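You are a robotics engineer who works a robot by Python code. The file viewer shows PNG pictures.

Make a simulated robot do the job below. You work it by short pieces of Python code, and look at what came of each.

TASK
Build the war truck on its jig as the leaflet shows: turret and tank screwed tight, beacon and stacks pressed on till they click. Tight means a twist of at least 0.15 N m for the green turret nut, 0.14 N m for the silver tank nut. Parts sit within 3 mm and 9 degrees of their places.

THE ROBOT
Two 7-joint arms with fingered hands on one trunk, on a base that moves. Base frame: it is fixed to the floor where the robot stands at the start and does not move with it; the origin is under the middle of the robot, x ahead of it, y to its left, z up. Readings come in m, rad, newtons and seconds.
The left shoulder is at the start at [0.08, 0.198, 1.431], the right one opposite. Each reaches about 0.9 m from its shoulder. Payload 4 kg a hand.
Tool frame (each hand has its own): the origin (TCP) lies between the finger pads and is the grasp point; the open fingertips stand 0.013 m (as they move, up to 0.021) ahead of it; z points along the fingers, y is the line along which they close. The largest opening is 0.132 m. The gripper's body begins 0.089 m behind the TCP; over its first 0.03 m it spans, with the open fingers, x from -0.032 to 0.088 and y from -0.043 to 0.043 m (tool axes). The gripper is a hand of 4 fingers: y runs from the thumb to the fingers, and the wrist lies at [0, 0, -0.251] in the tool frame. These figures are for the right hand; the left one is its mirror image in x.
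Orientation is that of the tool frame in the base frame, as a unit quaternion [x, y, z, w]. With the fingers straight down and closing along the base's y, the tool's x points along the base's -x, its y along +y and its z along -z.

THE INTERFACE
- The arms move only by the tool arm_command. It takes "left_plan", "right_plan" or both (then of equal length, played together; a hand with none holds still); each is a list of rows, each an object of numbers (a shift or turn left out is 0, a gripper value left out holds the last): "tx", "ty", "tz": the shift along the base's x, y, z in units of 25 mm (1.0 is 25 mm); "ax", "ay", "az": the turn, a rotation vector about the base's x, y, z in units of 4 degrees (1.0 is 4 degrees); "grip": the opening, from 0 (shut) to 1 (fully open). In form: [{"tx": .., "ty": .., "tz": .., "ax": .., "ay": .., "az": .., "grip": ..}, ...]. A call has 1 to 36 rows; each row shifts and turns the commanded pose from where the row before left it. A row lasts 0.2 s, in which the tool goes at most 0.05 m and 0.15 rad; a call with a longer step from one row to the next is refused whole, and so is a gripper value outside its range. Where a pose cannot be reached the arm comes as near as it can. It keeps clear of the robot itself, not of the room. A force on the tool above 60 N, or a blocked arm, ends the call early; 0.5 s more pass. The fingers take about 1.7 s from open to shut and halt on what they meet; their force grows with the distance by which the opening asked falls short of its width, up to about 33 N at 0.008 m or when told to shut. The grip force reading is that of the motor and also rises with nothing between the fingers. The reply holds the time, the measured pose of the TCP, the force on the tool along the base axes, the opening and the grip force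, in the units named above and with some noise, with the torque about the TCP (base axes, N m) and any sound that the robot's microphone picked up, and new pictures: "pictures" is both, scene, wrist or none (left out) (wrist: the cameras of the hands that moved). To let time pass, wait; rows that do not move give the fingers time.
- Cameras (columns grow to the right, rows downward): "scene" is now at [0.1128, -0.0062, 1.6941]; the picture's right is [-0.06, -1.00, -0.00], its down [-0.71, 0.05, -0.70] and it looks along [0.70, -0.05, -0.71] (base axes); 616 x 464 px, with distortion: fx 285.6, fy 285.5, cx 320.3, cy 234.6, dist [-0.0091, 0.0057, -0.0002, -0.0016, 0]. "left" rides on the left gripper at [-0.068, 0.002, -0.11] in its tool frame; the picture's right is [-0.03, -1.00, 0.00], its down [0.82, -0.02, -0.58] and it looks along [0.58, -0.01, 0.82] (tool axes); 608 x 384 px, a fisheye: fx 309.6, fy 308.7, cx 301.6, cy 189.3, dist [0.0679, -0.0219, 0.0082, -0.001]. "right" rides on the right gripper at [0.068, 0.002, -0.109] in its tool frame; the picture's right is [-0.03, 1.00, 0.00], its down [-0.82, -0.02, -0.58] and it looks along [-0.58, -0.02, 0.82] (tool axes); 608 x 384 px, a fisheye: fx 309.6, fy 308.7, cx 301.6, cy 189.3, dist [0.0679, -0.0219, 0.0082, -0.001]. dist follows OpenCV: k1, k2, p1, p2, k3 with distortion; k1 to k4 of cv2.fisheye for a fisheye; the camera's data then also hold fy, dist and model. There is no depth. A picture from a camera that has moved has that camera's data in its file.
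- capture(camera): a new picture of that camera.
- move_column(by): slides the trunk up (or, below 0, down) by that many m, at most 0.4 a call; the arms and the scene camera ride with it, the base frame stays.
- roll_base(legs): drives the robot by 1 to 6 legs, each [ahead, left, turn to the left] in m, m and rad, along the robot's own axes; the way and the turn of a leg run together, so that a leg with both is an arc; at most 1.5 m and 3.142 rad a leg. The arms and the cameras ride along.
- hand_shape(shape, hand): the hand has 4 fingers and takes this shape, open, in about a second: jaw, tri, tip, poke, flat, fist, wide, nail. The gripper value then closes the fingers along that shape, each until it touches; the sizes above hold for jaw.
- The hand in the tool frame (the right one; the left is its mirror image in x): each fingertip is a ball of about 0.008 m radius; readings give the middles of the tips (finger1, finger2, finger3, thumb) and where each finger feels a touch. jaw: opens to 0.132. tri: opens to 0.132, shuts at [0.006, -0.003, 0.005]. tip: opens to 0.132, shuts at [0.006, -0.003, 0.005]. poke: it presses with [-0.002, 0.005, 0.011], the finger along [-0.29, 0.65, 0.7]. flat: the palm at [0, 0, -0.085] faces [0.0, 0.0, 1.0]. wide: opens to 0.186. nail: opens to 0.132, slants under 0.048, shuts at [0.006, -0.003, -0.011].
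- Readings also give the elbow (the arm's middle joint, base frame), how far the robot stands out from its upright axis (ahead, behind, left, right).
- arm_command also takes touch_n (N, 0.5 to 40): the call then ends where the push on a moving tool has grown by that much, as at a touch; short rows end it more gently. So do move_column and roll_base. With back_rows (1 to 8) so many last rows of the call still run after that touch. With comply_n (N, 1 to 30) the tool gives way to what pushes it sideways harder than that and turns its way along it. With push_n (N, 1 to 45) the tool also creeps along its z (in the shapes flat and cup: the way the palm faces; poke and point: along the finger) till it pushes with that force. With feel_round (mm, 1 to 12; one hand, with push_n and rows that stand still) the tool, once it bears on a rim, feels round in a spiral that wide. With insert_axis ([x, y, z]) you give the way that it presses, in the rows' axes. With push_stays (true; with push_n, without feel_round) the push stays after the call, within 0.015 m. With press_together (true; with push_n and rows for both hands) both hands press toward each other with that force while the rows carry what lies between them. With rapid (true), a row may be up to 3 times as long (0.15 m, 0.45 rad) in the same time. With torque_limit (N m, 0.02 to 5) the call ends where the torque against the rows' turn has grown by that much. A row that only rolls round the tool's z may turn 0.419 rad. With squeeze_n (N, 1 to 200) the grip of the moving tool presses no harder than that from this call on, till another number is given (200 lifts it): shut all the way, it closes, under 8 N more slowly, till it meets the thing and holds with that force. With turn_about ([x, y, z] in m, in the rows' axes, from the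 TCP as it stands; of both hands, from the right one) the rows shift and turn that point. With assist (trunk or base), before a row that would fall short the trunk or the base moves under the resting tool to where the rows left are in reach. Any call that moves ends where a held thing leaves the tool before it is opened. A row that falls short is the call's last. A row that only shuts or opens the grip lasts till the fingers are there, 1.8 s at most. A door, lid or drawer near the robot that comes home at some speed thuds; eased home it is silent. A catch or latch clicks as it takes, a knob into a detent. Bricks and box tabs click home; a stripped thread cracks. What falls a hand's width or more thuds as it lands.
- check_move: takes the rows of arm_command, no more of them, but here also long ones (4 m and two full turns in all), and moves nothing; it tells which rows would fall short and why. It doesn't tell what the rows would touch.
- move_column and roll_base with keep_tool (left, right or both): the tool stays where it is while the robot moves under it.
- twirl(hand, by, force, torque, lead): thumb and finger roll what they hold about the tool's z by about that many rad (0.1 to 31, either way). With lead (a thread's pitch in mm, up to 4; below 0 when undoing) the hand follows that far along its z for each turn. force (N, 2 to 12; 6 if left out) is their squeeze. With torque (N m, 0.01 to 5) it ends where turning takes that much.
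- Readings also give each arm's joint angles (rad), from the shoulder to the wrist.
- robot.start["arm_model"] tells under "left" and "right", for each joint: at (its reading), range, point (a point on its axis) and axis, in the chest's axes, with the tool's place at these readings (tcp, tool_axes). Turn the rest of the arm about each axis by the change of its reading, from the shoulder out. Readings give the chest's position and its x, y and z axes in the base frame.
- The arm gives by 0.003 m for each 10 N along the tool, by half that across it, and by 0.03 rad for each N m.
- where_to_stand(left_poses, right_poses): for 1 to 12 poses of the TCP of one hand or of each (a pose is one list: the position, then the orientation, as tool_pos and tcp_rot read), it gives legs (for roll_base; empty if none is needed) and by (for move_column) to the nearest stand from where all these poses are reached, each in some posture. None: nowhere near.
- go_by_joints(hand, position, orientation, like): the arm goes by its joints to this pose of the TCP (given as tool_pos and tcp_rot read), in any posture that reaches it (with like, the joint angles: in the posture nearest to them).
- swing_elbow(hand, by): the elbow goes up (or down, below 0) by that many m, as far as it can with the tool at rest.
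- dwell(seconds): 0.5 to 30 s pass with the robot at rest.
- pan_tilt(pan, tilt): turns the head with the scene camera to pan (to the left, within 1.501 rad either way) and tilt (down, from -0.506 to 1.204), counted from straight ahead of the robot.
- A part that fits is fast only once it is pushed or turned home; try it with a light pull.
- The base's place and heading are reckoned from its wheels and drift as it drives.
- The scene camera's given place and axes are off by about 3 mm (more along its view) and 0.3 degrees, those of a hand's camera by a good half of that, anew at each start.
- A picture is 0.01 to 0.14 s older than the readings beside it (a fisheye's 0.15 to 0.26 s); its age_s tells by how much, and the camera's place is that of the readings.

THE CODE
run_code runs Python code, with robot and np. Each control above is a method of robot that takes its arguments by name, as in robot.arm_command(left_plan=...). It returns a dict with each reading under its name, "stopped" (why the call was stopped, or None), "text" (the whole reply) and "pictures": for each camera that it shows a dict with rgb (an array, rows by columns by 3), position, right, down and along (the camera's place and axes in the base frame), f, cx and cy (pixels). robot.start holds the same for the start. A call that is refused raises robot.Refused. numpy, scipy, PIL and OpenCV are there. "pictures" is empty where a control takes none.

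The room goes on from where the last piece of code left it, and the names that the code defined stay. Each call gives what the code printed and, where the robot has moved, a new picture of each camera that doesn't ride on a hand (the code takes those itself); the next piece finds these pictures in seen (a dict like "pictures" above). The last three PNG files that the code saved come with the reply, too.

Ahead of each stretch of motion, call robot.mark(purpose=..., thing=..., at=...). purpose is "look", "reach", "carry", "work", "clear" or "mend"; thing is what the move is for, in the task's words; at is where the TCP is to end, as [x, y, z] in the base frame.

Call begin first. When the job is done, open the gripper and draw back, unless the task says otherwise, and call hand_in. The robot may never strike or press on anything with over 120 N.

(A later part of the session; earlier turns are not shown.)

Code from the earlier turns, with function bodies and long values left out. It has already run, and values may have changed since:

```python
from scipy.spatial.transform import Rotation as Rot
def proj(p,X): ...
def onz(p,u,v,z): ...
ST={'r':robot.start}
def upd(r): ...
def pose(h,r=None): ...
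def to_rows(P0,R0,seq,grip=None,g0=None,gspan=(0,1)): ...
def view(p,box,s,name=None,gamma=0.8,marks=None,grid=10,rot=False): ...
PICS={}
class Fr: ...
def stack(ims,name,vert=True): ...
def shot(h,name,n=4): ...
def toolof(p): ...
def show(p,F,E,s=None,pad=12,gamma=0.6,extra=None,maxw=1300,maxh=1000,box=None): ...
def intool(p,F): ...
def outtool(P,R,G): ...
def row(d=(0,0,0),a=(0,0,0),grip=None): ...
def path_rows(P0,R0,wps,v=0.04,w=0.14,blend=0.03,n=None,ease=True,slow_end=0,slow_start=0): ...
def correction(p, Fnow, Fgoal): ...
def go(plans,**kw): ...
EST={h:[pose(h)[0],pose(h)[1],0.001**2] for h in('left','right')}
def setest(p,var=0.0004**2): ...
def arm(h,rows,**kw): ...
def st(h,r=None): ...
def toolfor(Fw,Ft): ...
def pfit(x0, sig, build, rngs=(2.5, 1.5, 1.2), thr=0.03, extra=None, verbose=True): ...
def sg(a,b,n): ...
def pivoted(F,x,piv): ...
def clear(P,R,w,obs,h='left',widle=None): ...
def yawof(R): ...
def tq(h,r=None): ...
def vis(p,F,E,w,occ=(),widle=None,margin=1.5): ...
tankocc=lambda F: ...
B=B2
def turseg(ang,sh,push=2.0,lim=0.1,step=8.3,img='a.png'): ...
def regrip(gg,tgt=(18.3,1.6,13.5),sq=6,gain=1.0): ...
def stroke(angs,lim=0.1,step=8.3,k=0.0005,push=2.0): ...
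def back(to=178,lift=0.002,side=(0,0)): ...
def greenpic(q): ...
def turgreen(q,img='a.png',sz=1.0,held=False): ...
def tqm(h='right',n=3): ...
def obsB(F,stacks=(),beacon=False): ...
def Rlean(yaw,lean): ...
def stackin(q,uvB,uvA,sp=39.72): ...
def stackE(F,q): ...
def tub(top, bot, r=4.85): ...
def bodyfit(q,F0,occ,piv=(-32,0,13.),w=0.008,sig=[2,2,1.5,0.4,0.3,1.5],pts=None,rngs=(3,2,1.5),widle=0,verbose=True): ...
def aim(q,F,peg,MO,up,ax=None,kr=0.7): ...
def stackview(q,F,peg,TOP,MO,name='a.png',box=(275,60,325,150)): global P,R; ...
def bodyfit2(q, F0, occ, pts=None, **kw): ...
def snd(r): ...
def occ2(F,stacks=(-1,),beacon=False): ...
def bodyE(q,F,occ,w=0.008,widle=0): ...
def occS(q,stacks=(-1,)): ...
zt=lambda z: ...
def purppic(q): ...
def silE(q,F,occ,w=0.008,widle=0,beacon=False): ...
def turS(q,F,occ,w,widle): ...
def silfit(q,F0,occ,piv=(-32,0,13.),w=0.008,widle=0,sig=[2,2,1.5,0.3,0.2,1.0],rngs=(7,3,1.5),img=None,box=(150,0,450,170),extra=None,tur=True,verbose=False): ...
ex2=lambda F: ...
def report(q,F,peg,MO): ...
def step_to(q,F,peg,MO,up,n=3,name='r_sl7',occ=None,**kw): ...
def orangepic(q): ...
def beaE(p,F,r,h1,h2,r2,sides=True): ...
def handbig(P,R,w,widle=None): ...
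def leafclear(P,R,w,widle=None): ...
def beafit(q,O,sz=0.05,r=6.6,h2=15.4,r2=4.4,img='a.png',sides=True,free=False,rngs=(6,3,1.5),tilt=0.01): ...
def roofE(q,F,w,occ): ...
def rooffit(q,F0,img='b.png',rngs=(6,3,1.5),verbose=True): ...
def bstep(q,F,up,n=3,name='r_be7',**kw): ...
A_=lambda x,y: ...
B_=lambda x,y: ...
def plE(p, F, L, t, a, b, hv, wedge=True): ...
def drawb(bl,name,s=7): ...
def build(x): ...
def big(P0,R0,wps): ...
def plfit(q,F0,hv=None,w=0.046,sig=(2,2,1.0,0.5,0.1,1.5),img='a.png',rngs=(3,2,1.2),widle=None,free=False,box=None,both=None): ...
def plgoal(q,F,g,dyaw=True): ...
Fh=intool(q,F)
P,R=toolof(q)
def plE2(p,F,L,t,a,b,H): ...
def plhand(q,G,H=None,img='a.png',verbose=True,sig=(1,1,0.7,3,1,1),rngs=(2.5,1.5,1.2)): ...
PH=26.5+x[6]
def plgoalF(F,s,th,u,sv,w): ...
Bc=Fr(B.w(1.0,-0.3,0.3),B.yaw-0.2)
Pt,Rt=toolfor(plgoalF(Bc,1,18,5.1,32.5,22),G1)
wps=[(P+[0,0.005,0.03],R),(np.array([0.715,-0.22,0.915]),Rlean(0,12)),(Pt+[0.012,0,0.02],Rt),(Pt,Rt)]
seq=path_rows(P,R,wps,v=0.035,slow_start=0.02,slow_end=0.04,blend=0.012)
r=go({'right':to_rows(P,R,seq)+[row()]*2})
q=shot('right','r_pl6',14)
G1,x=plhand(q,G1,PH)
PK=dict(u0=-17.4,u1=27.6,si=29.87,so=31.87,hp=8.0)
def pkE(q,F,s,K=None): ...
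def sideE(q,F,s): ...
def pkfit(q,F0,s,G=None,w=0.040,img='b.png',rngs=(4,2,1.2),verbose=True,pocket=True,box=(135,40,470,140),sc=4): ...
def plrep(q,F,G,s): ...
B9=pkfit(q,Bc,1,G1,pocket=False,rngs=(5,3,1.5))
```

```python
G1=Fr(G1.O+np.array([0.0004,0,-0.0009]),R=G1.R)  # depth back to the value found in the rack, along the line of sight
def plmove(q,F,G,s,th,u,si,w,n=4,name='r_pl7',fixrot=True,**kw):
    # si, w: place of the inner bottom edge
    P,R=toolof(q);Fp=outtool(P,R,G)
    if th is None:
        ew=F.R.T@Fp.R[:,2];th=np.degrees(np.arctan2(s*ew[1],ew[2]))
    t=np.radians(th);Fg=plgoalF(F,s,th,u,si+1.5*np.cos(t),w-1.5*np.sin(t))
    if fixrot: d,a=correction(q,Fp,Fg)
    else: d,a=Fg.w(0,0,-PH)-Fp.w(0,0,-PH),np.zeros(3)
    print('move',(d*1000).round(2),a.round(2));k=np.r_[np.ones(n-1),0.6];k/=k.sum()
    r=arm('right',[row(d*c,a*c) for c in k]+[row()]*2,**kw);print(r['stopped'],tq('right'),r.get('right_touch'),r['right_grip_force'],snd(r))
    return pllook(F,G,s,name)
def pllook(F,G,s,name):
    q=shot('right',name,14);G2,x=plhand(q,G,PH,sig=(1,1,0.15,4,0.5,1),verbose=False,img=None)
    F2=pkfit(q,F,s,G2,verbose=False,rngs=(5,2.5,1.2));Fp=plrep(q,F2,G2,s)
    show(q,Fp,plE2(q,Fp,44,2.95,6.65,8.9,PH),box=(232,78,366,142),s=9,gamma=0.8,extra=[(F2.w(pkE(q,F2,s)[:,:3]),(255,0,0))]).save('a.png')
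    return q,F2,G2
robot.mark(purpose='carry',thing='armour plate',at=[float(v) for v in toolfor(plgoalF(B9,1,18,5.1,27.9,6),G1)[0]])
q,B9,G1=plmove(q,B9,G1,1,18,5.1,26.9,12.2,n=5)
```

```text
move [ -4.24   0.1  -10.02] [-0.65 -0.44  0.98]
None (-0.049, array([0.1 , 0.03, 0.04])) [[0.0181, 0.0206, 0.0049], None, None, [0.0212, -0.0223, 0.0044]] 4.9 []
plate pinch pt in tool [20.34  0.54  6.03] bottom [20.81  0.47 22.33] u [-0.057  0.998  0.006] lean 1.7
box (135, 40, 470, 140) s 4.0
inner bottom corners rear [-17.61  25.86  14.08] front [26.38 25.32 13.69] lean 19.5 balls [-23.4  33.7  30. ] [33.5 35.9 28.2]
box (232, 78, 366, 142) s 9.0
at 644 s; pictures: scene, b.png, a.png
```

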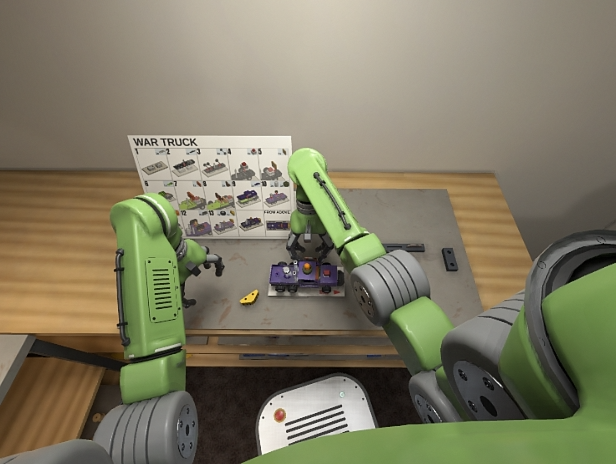

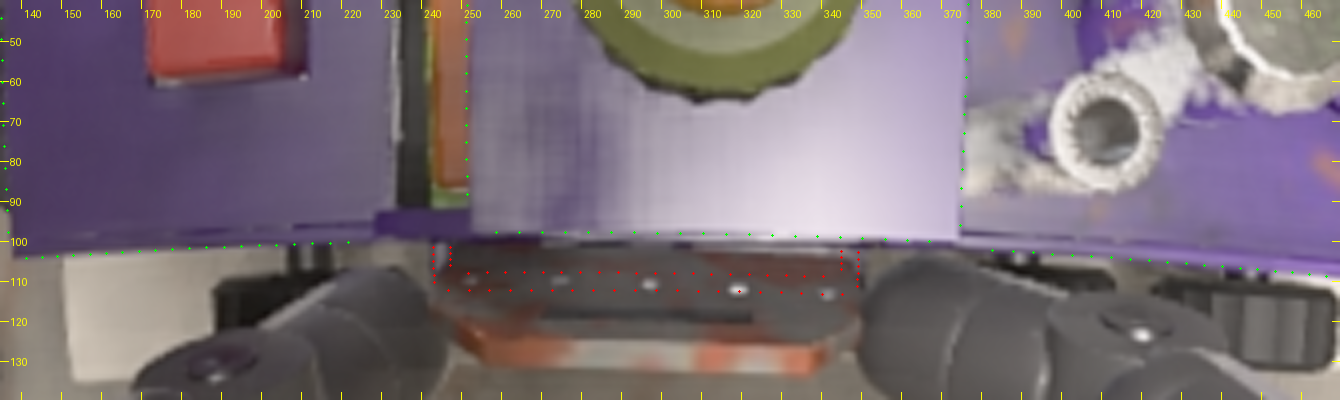

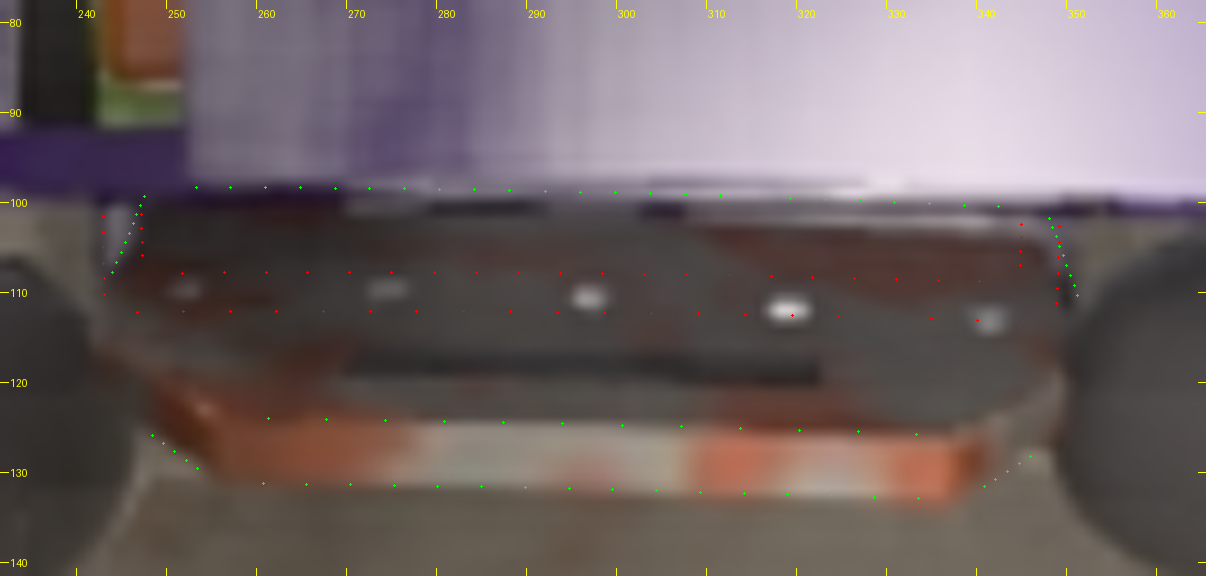

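```python
def rivets(q,G,verbose=False):
    P,R=toolof(q);F=outtool(P,R,G);return proj(q,F.w(np.array([[u,1.9,-14.6] for u in(-17.7,-8.85,0,8.85,17.7)])))
def plE2(p,F,L,t,a,b,H):
    c=F.l(p['position']);s=np.sign(c[1]);vn,vf=s*t/2,-s*t/2;h=L/2
    E=[sg((-h+a+1,vn,0),(h-a-1,vn,0),12),sg((-h+a+1,vf,0),(h-a-1,vf,0),16)]
    if USEBOT: E+=[sg((-h+1.5,vn,-H),(h-1.5,vn,-H),24)]
    for g in(1,-1):
        E+=[sg((g*(h-a+0.7),vf,-0.7*b/a),(g*(h-3),vf,-b+3*b/a),5),sg((g*h,vn,-15),(g*h,vn,-H+0.7),9)]
    return np.vstack(E)
USEBOT=False
G6,_=plhand(PICS['r_pl6'],Fr(G1.O,R=G1.R@Rot.from_rotvec([0.029,0,0]).as_matrix()),PH,sig=(1,1,0.1,0.1,0.3,1),verbose=False,img=None)
if abs(np.degrees(np.arcsin(-G6.R[0,2])))>1:
    G6,_=plhand(PICS['r_pl6'],Fr(G1.O,R=G1.R@Rot.from_rotvec([-0.029,0,0]).as_matrix()),PH,sig=(1,1,0.1,0.1,0.3,1),verbose=False,img=None)
G1,_=plhand(q,G6,PH,sig=(1,1,0.1,0.1,0.3,1),verbose=False,img=None);plrep(q,B9,G1,1)
r=arm('right',[row([0.0001,-0.00025,-0.0014],(0,0,0.3)),row([0.0001,-0.00025,-0.0014],(0,0,0.3)),row([0,0,-0.0008],(0,0,0.2)),row(),row()]);print(tq('right'),r.get('right_touch'))
def pllook(F,G,s,name,lean=0.1):
    q=shot('right',name,14);G2,x=plhand(q,G,PH,sig=(1,1,0.1,lean,0.3,1),verbose=False,img=None)
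    F2=pkfit(q,F,s,G2,verbose=False,rngs=(5,2.5,1.2));Fp=plrep(q,F2,G2,s)
    im1=view(q,(232,88,366,138),9,None,0.5)
    im2=show(q,Fp,plE2(q,Fp,44,2.95,6.65,8.9,PH),box=(232,88,366,138),s=9,gamma=0.5,extra=[(F2.w(pkE(q,F2,s)[:,:3]),(255,0,0)),(Fp.w(sg((-22,1.5,-PH),(22,1.5,-PH),20)[:,:3]),(255,255,0))]);stack([im1,im2],'a.png')
    return q,F2,G2
q,B9,G1=pllook(B9,G1,1,'r_pl8')
```

```text
plate pinch pt in tool [20.41  0.35  6.07] bottom [21.35  0.3  22.35] u [-0.051  0.999  0.006] lean 3.3
plate pinch pt in tool [19.86  0.35  6.06] bottom [19.87  0.23 22.36] u [-0.052  0.999  0.007] lean 0.0
plate pinch pt in tool [20.04  0.29  6.08] bottom [20.05  0.16 22.38] u [-0.059  0.998  0.008] lean 0.0
inner bottom corners rear [-17.35  26.61  13.69] front [26.65 25.98 13.42] lean 17.8 balls [-23.4  33.7  30. ] [33.5 35.9 28.2]
(-0.028, array([0.25, 0.11, 0.3 ])) [[0.0187, 0.0209, 0.0058], None, None, [0.0213, -0.0228, 0.0055]]
plate pinch pt in tool [20.06  0.4   6.1 ] bottom [20.07  0.27 22.41] u [-0.064  0.998  0.008] lean 0.0
box (135, 40, 470, 140) s 4.0
inner bottom corners rear [-15.97  27.57  10.49] front [28.02 27.14 10.13] lean 17.3 balls [-21.9  34.4  26.9] [35.  37.1 24.9]
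box (232, 88, 366, 138) s 9.0
at 645 s; pictures: scene, b.png, a.png
```

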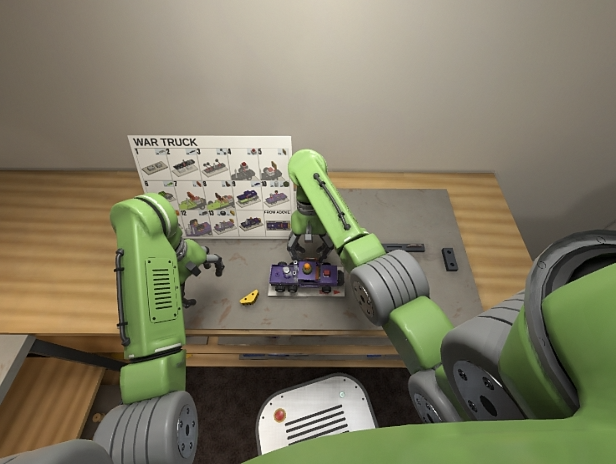

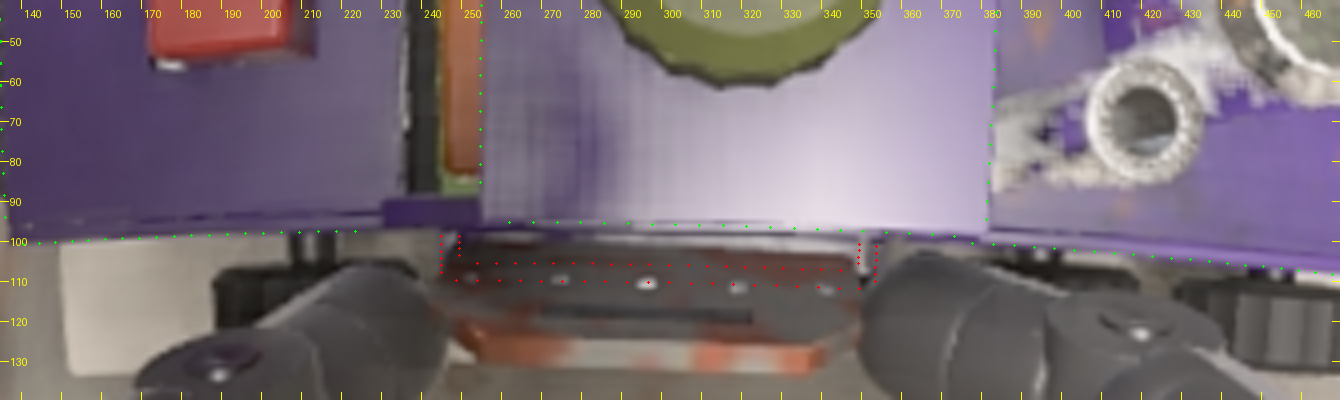

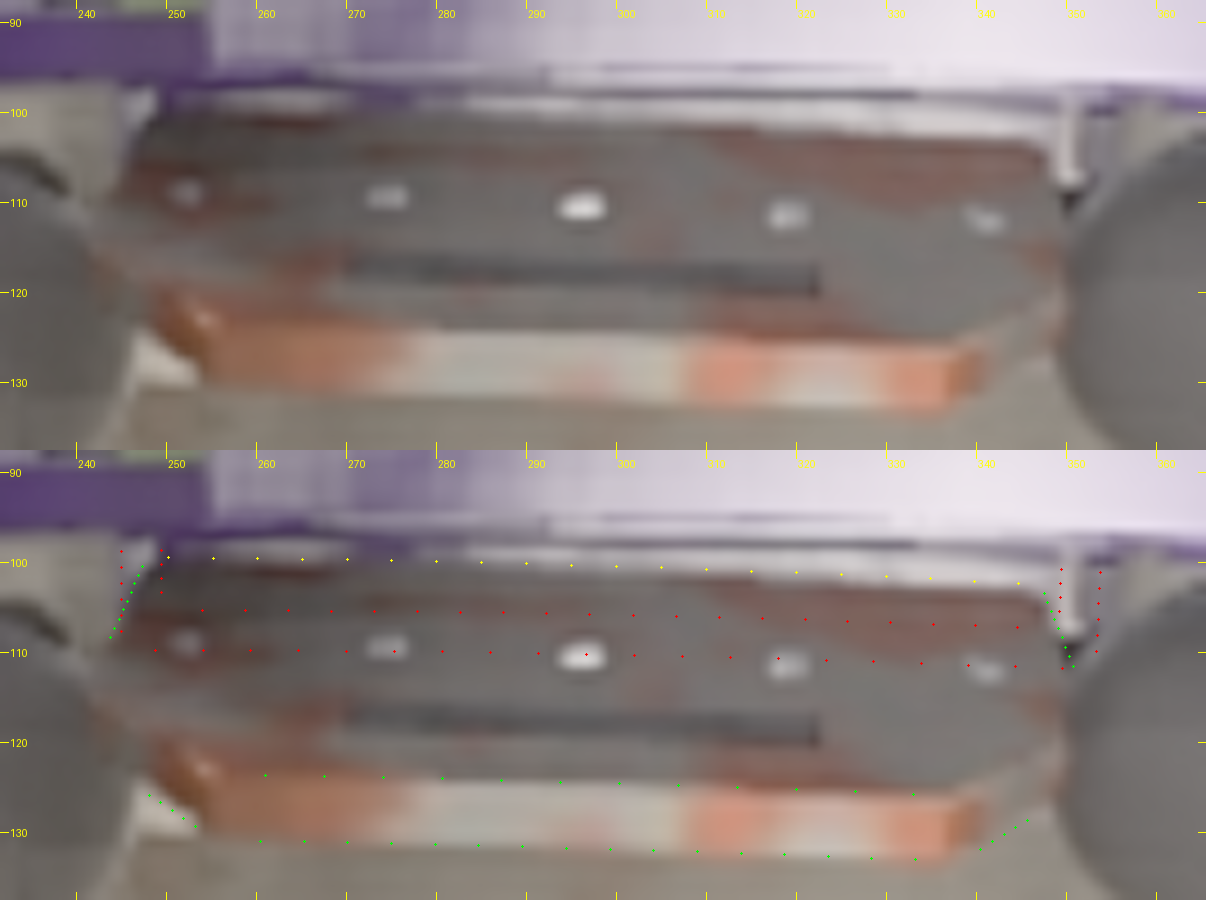

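```python
r=arm('right',[row([-0.0007,0.0004,0],(0,0,0.2)),row([-0.0006,0.0004,0],(0,0,0.2)),row(),row()]);print(tq('right'),r.get('right_touch'))
q,B9,G1=pllook(B9,G1,1,'r_pl9')
```

```text
(0.017, array([ 0.02, -0.17,  1.32])) [[0.0187, 0.0203, 0.0047], None, None, [0.021, -0.0225, 0.0058]]
plate pinch pt in tool [20.63  0.62  6.13] bottom [20.63  0.54 22.43] u [-0.068  0.998  0.005] lean 0.0
box (135, 40, 470, 140) s 4.0
inner bottom corners rear [-16.85  25.83  10.43] front [27.15 25.62  9.91] lean 17.4 balls [-22.6  33.   26.7] [34.3 36.4 24.6]
box (232, 88, 366, 138) s 9.0
at 647 s; pictures: scene, b.png, a.png
```

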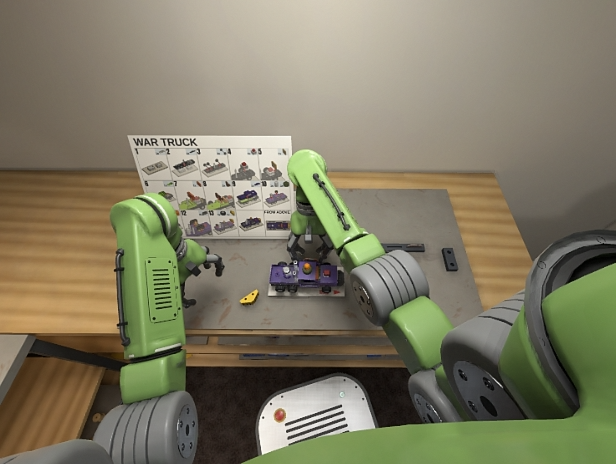

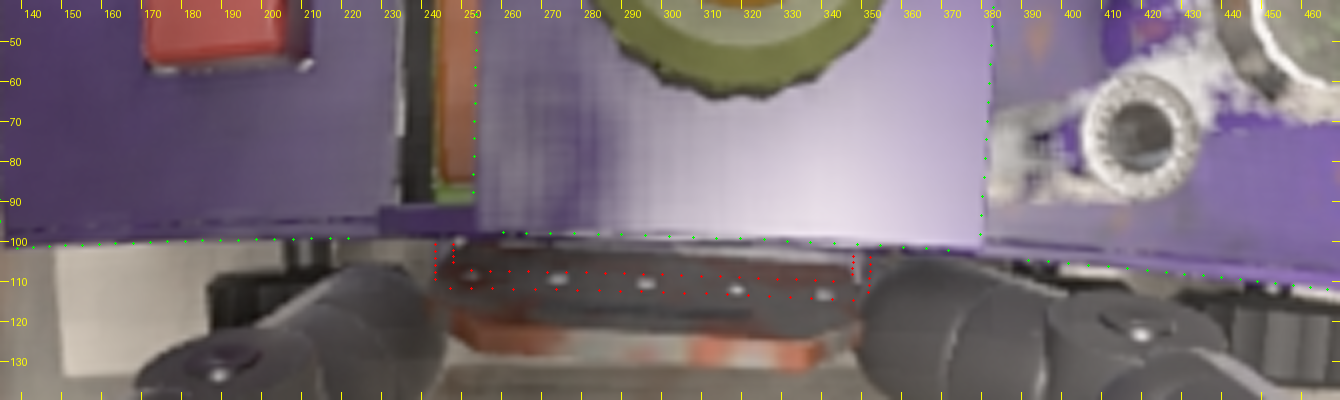

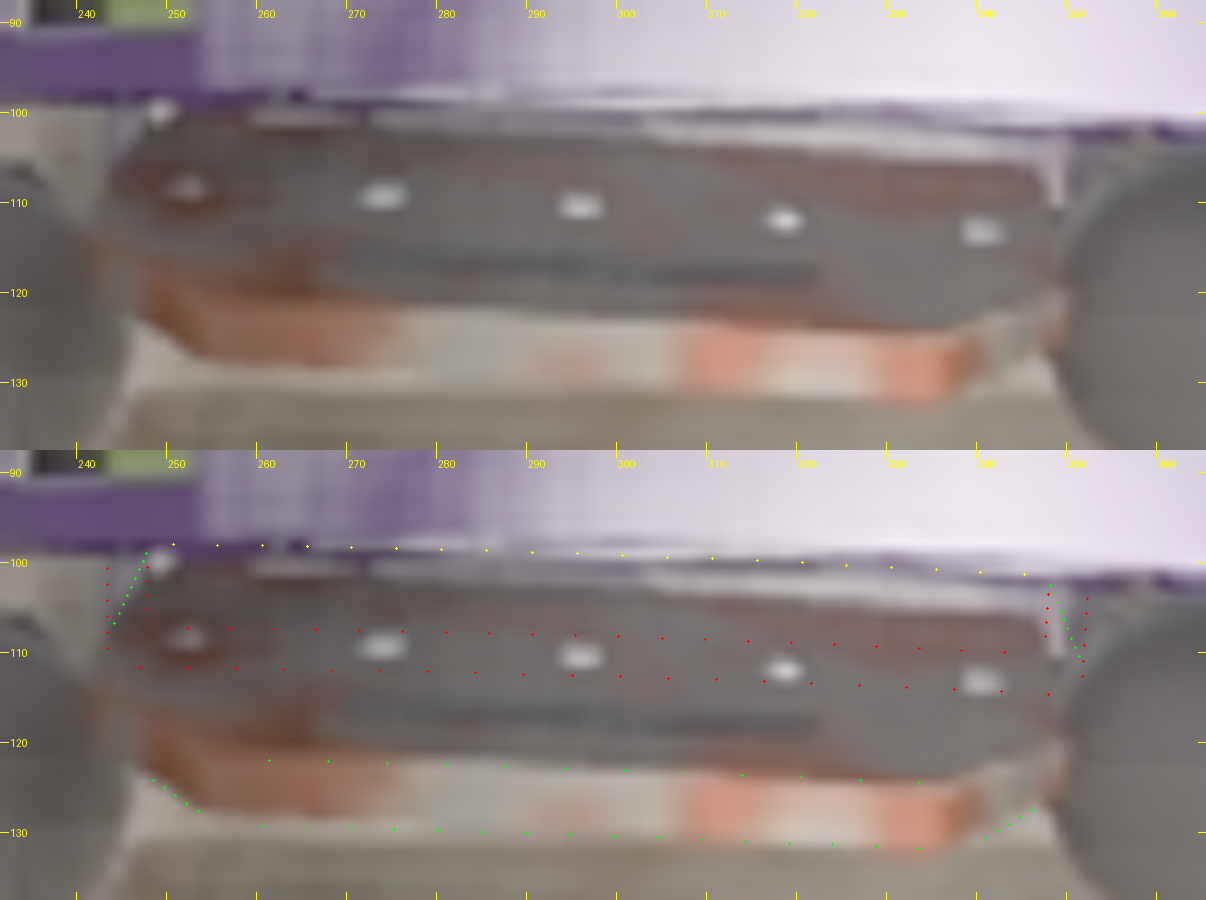

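```python
USEBOT=True
Gi=pivoted(G1,np.array([0,0,0,-4.5,0,-1.0]),np.array([0,0,-10.4]))
print(np.degrees(np.arcsin(-Gi.R[0,2])))
if np.degrees(np.arcsin(-Gi.R[0,2]))>0: Gi=pivoted(G1,np.array([0,0,0,4.5,0,-1.0]),np.array([0,0,-10.4]))
G2,x=plhand(q,Gi,PH,sig=(1,1,0.1,3,0.3,1.5),rngs=(2,1.2,1.0));Fp=plrep(q,B9,G2,1)
show(q,Fp,plE2(q,Fp,44,2.95,6.65,8.9,PH),box=(232,88,366,138),s=9,gamma=0.5,extra=[(B9.w(pkE(q,B9,1)[:,:3]),(255,0,0))]).save('a.png')
```

```text
-4.477558918108613
x [-0.42 -0.56 -0.01  0.67 -0.03  0.1  -0.  ] 
sd [0.1  0.05 0.1  0.19 0.28 0.22 0.01] ['80/80 med 0.24']
box (230, 85, 365, 145) s 9.0
plate pinch pt in tool [20.1   0.15  6.09] bottom [19.02 -0.   22.35] u [-0.084  0.996  0.004] lean -3.8
inner bottom corners rear [-16.44  27.73   9.82] front [27.55 26.85  9.47] lean 13.5 balls [-22.6  33.   26.7] [34.3 36.4 24.6]
box (232, 88, 366, 138) s 9.0
at 647 s; pictures: a.png
```

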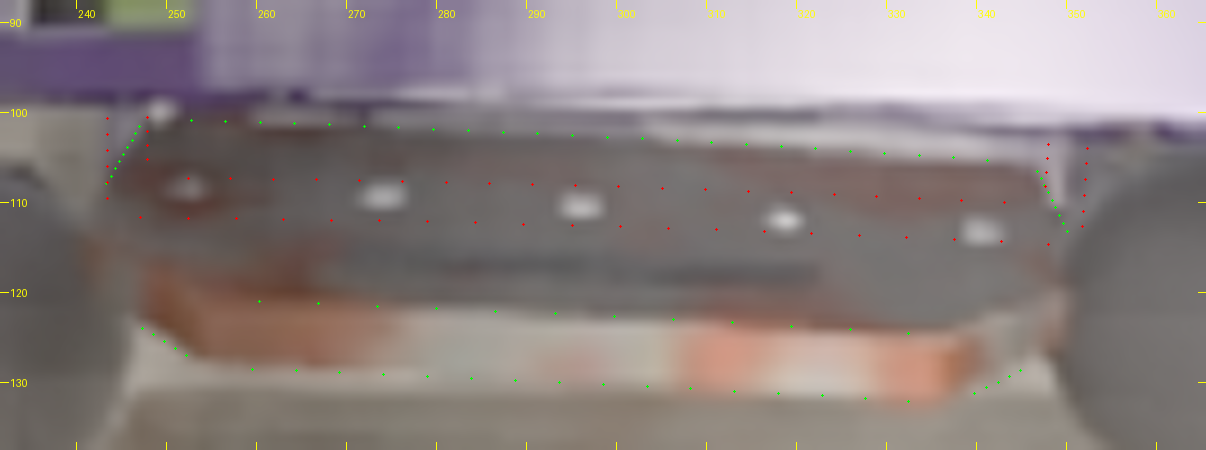

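```python
P,R=pose('right');ab=R@np.array([0.0183,0.0285,0.005])
rows=[row([0,0.0002,0.0012],(0,1.5,0.2)),row([0.0001,0.0002,0.0002],(0,3.0,0.4)),row([0.0001,0,-0.0002],(0,2.0,0.2)),row([0.0001,0,-0.0015]),row([0.0001,0,-0.0015]),row([0,0,-0.0012]),row([0,0,-0.0008]),row(),row()]
r=upd(robot.arm_command(right_plan=rows,turn_about=[float(v) for v in ab],touch_n=2.5));P,R=pose('right');EST['right']=[P,R,0.001**2]
print(r['stopped'],tq('right'),r.get('right_touch'),r['right_grip_force'],snd(r),r['time'])
USEBOT=False
q,B9,G2=pllook(B9,G2,1,'r_pl10',lean=3)
```

```text
None (-0.033, array([ 1.3 , -0.12, -0.02])) [[0.0226, 0.019, 0.0102], None, None, [0.0232, -0.026, 0.013]] 0.0 [] 648.5
plate pinch pt in tool [19.98  0.11  6.08] bottom [18.96 -0.04 22.35] u [-0.085  0.996  0.004] lean -3.6
box (135, 40, 470, 140) s 4.0
inner bottom corners rear [-16.78  26.5    7.74] front [27.21 25.91  7.54] lean 20.9 balls [-23.   33.7  23.8] [33.8 37.3 21.3]
box (232, 88, 366, 138) s 9.0
at 649 s; pictures: scene, b.png, a.png
```

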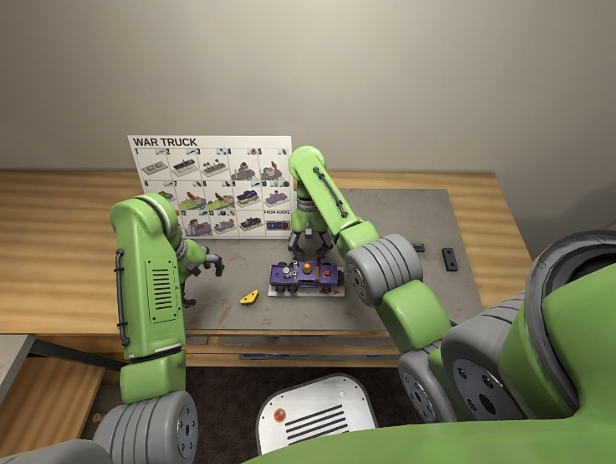

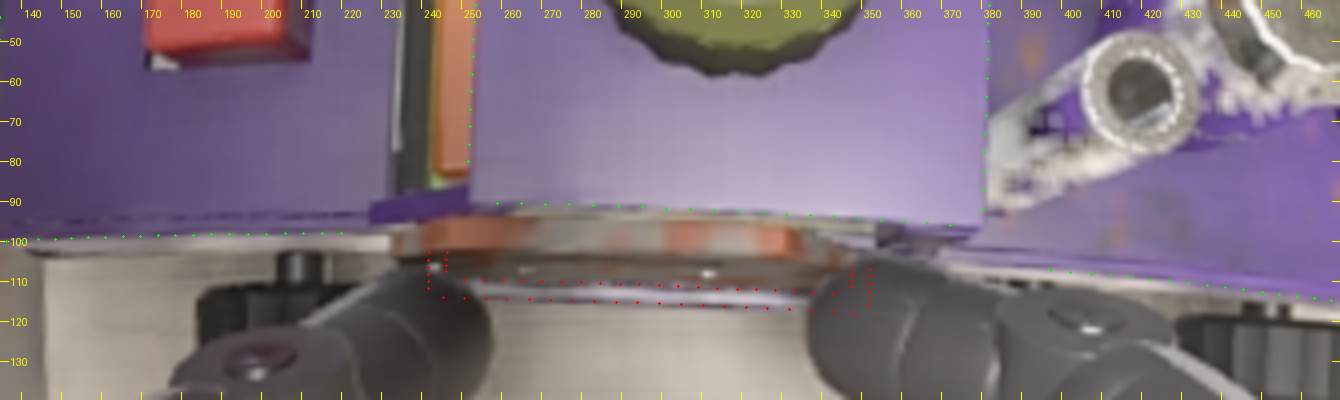

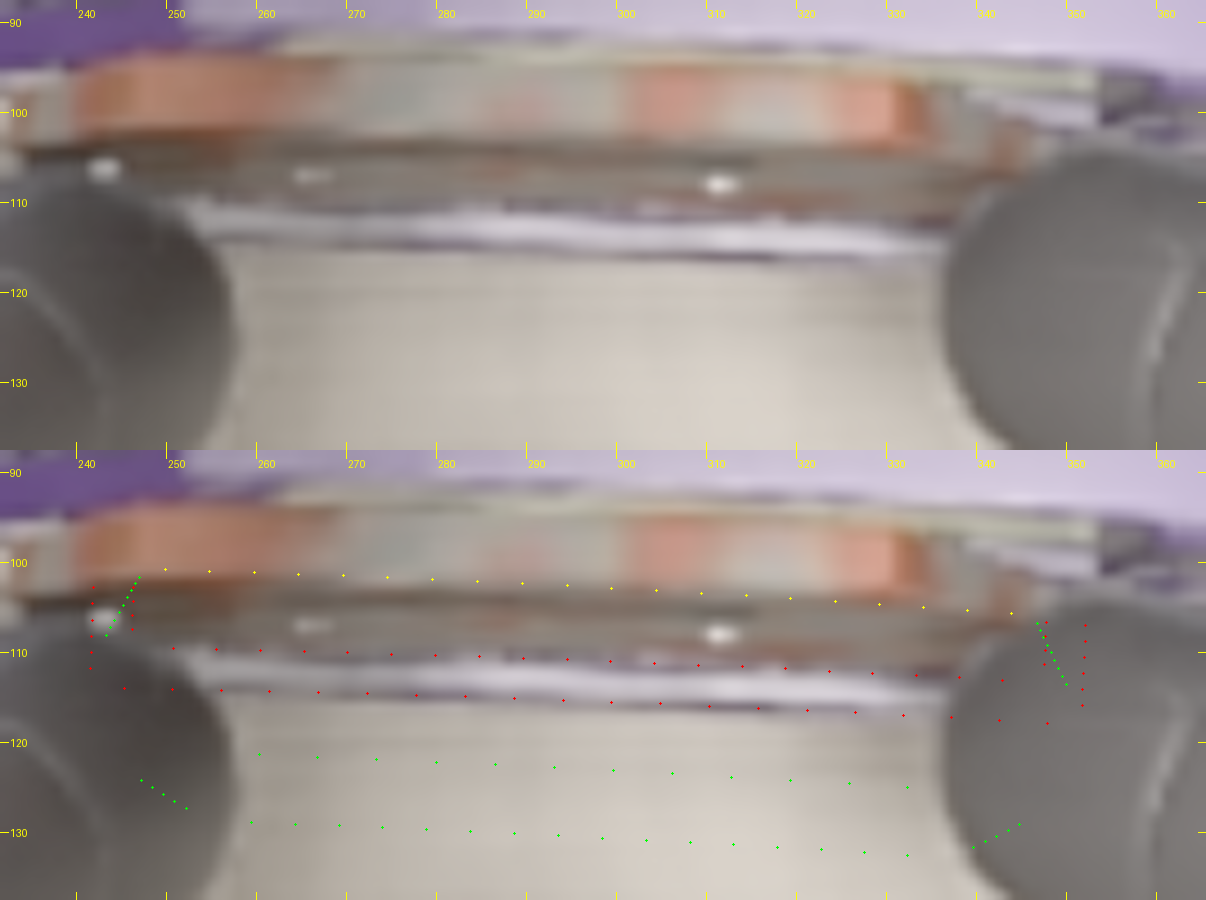

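```python
q=shot('right','r_pl11',24);B9=pkfit(q,B9,1,None,w=0.032,verbose=True,rngs=(2.5,1.2));print(B9.l(q['position']),ST['r']['right_fingertips'])
view(q,(220,80,370,135),9,'a.png',0.55)
for wt in(26.7,30,34.7):
    print(wt,[B9.l(onz(q,u,v,B9.w(0,28,wt)[2])).round(1).tolist() for u,v in[(245.5,97.3),(331,100.3)]],[B9.l(onz(q,u,v,B9.w(0,28,wt-14.6)[2])).round(1).tolist() for u,v in[(243,106.2),(265.8,107),(311.5,108)]])
```

```text
x [-0.02  0.27  0.29  0.66  0.04  0.03] 
sd [0.06 0.05 0.19 0.16 0.14 0.05] ['137/138 med 0.29']
box (135, 40, 470, 140) s 4.0
[  6.813   39.4783 145.8062] [[0.0173, 0.0219, 0.0056], [-0.0174, 0.0216, 0.0049], [-0.0187, -0.0222, 0.0047], [0.0189, -0.0246, 0.0051]]
26.7 [[25.3, 26.1, 26.0], [-7.4, 26.3, 26.9]] [[28.5, 28.4, 11.3], [18.6, 28.6, 11.6], [-1.0, 28.4, 12.1]]
30 [[24.8, 26.5, 29.4], [-7.0, 26.7, 30.2]] [[28.0, 28.7, 14.6], [18.3, 28.8, 14.9], [-0.8, 28.7, 15.4]]
34.7 [[24.0, 27.0, 34.1], [-6.5, 27.2, 34.9]] [[27.2, 29.1, 19.4], [17.9, 29.2, 19.6], [-0.5, 29.1, 20.1]]
at 649 s; pictures: b.png, a.png
```

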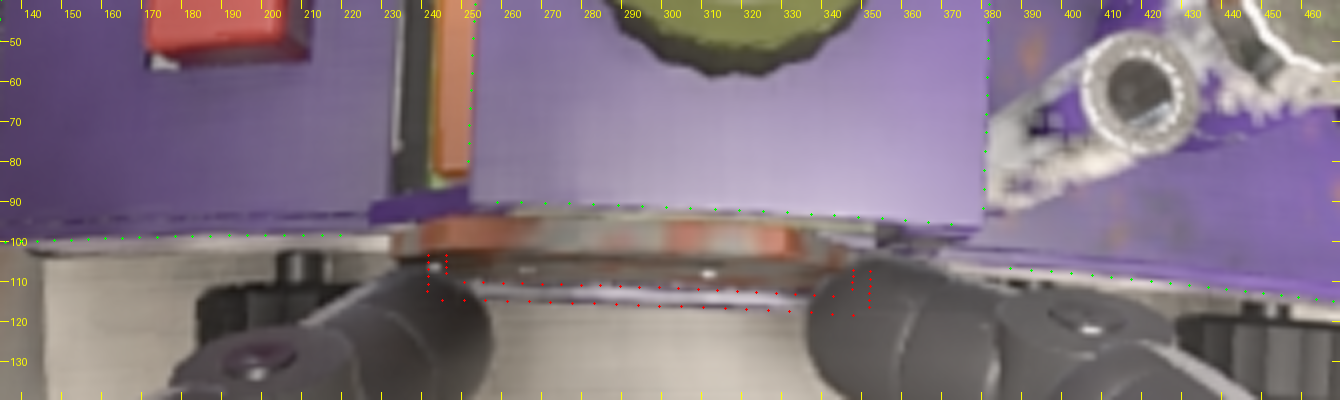

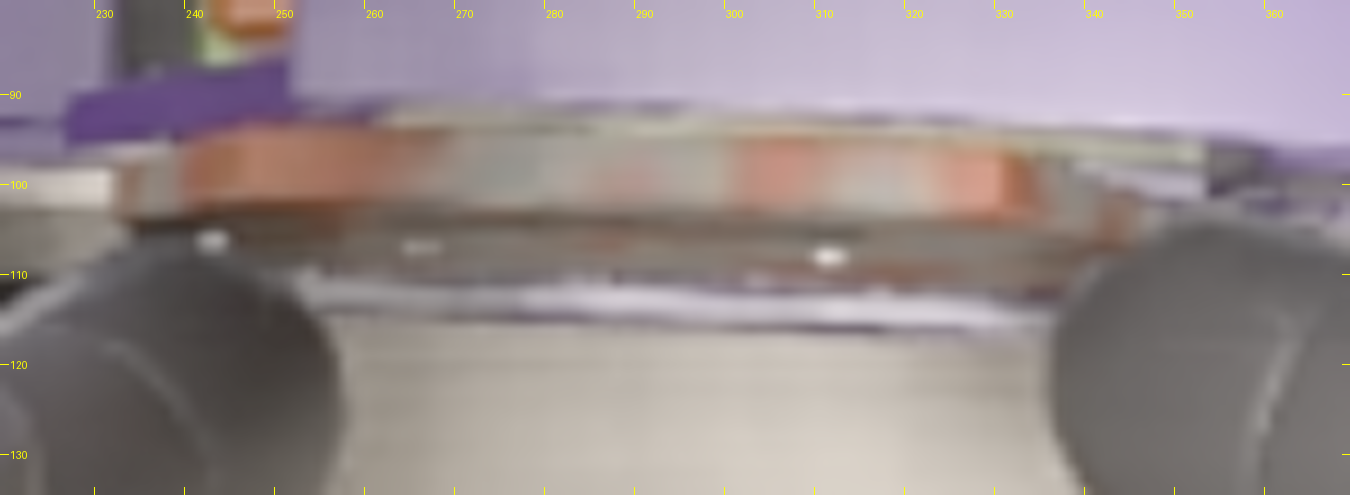

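```python
robot.mark(purpose='mend',thing='armour plate',at=[float(v) for v in toolof(q)[0]+[0,0.0035,0]])
e=-B9.R[:,0];z0=toolof(q)[0]
r=arm('right',[row(e*0.0008)]*3+[row(e*0.0005)]+[row()]*2);print(r['stopped'],tq('right'),r.get('right_touch'),r['right_grip_force'],snd(r),r['right_fingertips'])
q=shot('right','r_pl12',20);B9=pkfit(q,B9,1,None,w=0.032,verbose=True,rngs=(4,2,1.2));print(B9.l(q['position']),toolof(q)[0]-z0)
view(q,(220,80,370,135),9,'a.png',0.55,marks=[(B9.w(np.array([[20.45,27.5,34.7],[-10.25,27.5,34.7]])),(255,0,0)),(B9.w(np.array([[20.45,27.5,26.7],[-10.25,27.5,26.7]])),(0,255,0))])
```

```text
stopped in row 6 (right hand): the held thing left the tool; the commanded pose is now the measured one (-0.031, array([ 1.63,  0.02, -0.33])) [[0.0237, 0.0258, 0.0145], None, None, None] 0.2 [] [[0.0183, 0.0256, 0.0052], [-0.0176, 0.0262, 0.0051], [-0.0184, -0.0259, 0.0044], [0.0185, -0.0257, 0.0058]]
x [-0.05  0.34 -0.4   0.45 -0.16 -0.32] 
sd [0.07 0.05 0.2  0.16 0.14 0.05] ['135/135 med 0.29']
box (135, 40, 470, 140) s 4.0
[  4.2     40.3129 145.248 ] [ 0.0001  0.0028 -0.0009]
at 651 s; pictures: scene, b.png, a.png
```

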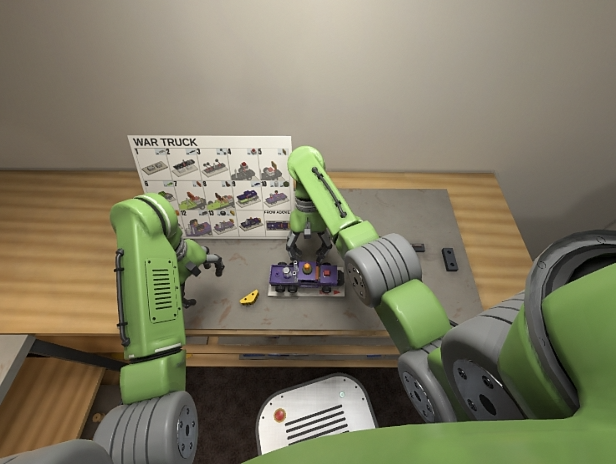

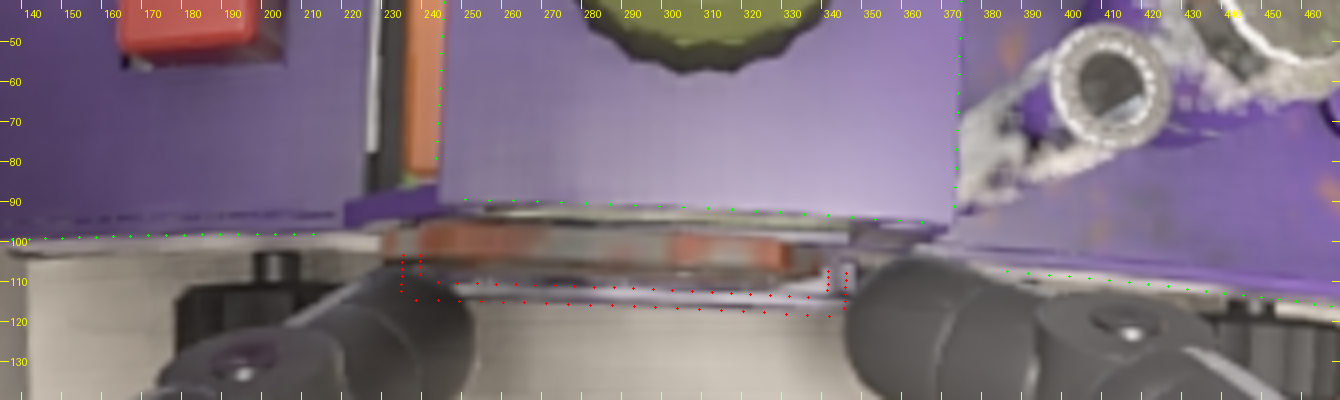

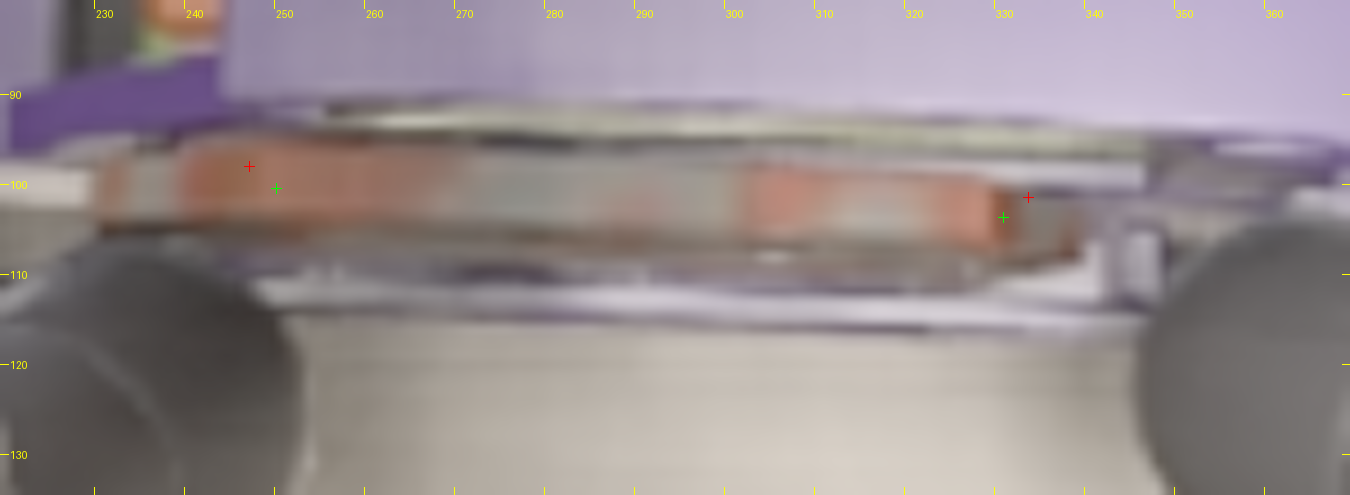

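```python
setest(q);P,R=toolof(q)
print('now',[B9.l(P+R@np.array([0.0182,y,0.005])).round(1) for y in(0.0258,-0.0258)],yawof(R),R[:,2])
Wd=0.060;TH=np.array([0.0182,-(Wd/2+0.008)+0.0008,0.005])
Rp_=Rlean(B9.yaw+90-2.0,16);Pp_=B9.w(42,34.6,17.8)-Rp_@TH
print([B9.l(Pp_+Rp_@np.array([0.0182,y,0.005])).round(1) for y in(0.0385,-0.0372)])
wps=[(P+[0.003,0,0],R),(Pp_+[0.003,0,0.001],Rp_),(Pp_,Rp_)]
seq=path_rows(P,R,wps,v=0.004,w=0.05,blend=0.002)
rows=to_rows(P,R,seq,Wd/0.132,gspan=(0.15,1));print(len(rows))
for a,b in seq: print([B9.l(a+b@np.array([0.0182,y,0.005])).round(1).tolist() for y in(0.0385,-0.0372)])
```

```text
now [array([-23.2,  33.6,  22.9]), array([28.3, 37. , 20.5])] 4.347628412927659 [-0.4118 -0.0174 -0.9111]
[array([-33.6,  37.3,  20. ]), array([42. , 34.6, 17.8])]
6
[[-35.8, 34.0, 23.4], [39.6, 39.0, 19.9]]
[[-35.3, 36.6, 22.8], [40.2, 39.9, 19.7]]
[[-34.7, 37.9, 22.1], [40.9, 39.1, 19.4]]
[[-34.1, 39.1, 21.4], [41.6, 38.2, 19.0]]
[[-33.6, 38.5, 20.4], [42.0, 35.8, 18.2]]
[[-33.6, 37.3, 20.0], [42.0, 34.6, 17.8]]
at 651 s; pictures: none, as the robot has not moved
```

```python
robot.mark(purpose='mend',thing='armour plate',at=[float(v) for v in Pp_])
r=go({'right':rows+[row()]*2});print(r['stopped'],tq('right'),r.get('right_touch'),snd(r),r['right_fingertips'])
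q=shot('right','r_pl13',16);B9=pkfit(q,B9,1,None,w=0.06,verbose=True,rngs=(5,2,1.2));P,R=toolof(q)
print([B9.l(P+R@np.array([0.0182,y,0.005])).round(1) for y in(0.0385,-0.0372)])
view(q,(190,75,370,145),7.5,'a.png',0.55,marks=[(B9.w(np.array([[20.45,27.5,26.7],[-10.25,27.5,26.7]])),(0,255,0))])
```

```text
None (-0.024, array([-0.4 , -0.18,  0.3 ])) None [] [[0.0182, 0.0392, 0.0042], [-0.0182, 0.0367, 0.0054], [-0.0178, -0.0369, 0.0053], [0.0183, -0.0374, 0.0051]]
x [ 0.46 -1.4   1.26 -0.05 -0.2  -0.08] 
sd [0.06 0.05 0.19 0.14 0.14 0.05] ['161/163 med 0.43']
box (135, 40, 470, 140) s 4.0
[array([-33.3,  36.7,  20.3]), array([42.3, 34.5, 17.7])]
at 653 s; pictures: scene, b.png, a.png
```

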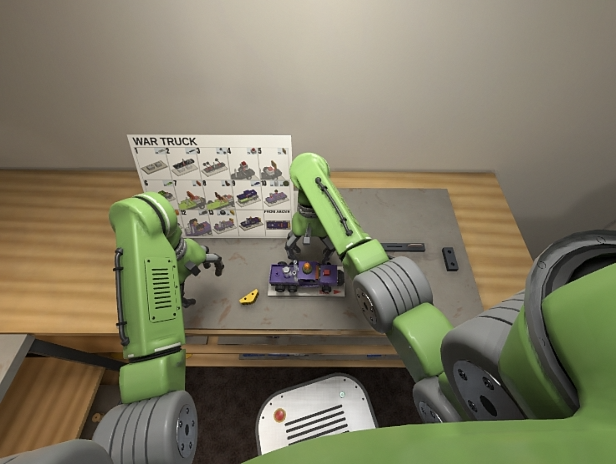

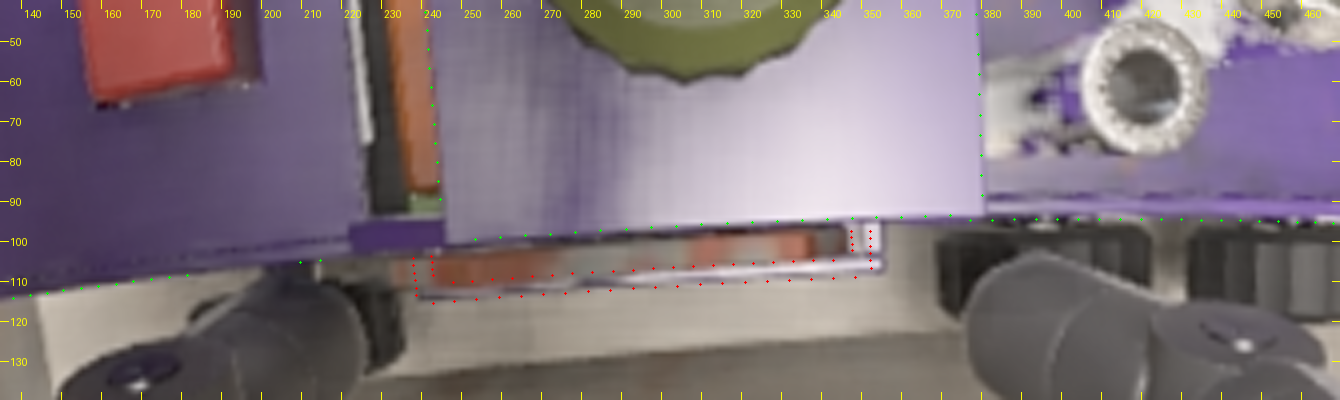

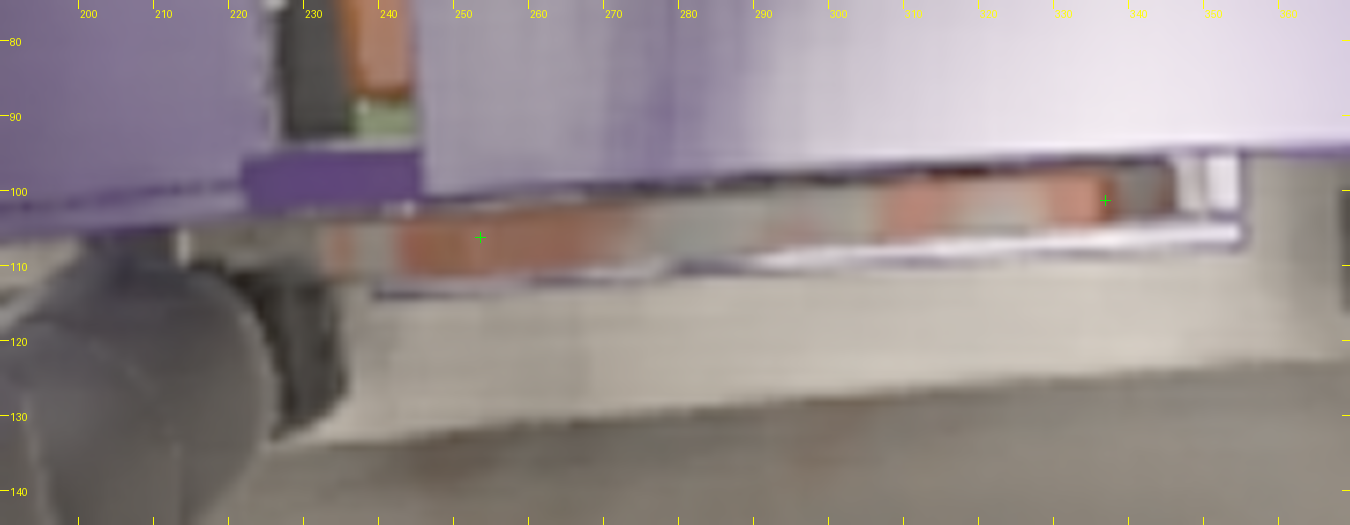

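```python
e=-B9.R[:,0];z0=toolof(q)[0]
robot.mark(purpose='mend',thing='armour plate',at=[float(v) for v in z0+e*0.0095])
r=arm('right',[row(e*0.0015-B9.R[:,1]*0.0001)]*3+[row(e*0.001)]*5+[row()]*2,touch_n=2.2);print(r['stopped'],tq('right'),r.get('right_touch'),snd(r))
q=shot('right','r_pl14',16);B9=pkfit(q,B9,1,None,w=0.06,verbose=False,rngs=(5,2,1.2));P,R=toolof(q)
print([B9.l(P+R@np.array([0.0182,y,0.005])).round(1) for y in(0.0385,-0.0372)])
view(q,(180,75,360,145),7.5,'a.png',0.55,marks=[(B9.w(np.array([[20.45,27.5,26.7],[-10.25,27.5,26.7],[27.1,27.5,17.8],[-16.9,27.5,17.8]])),(0,255,0))])
```

```text
None (-0.008, array([0.14, 0.09, 0.02])) None []
box (135, 40, 470, 140) s 4.0
[array([-42.6,  37.5,  21.1]), array([33.1, 34.9, 18.4])]
at 655 s; pictures: scene, b.png, a.png
```

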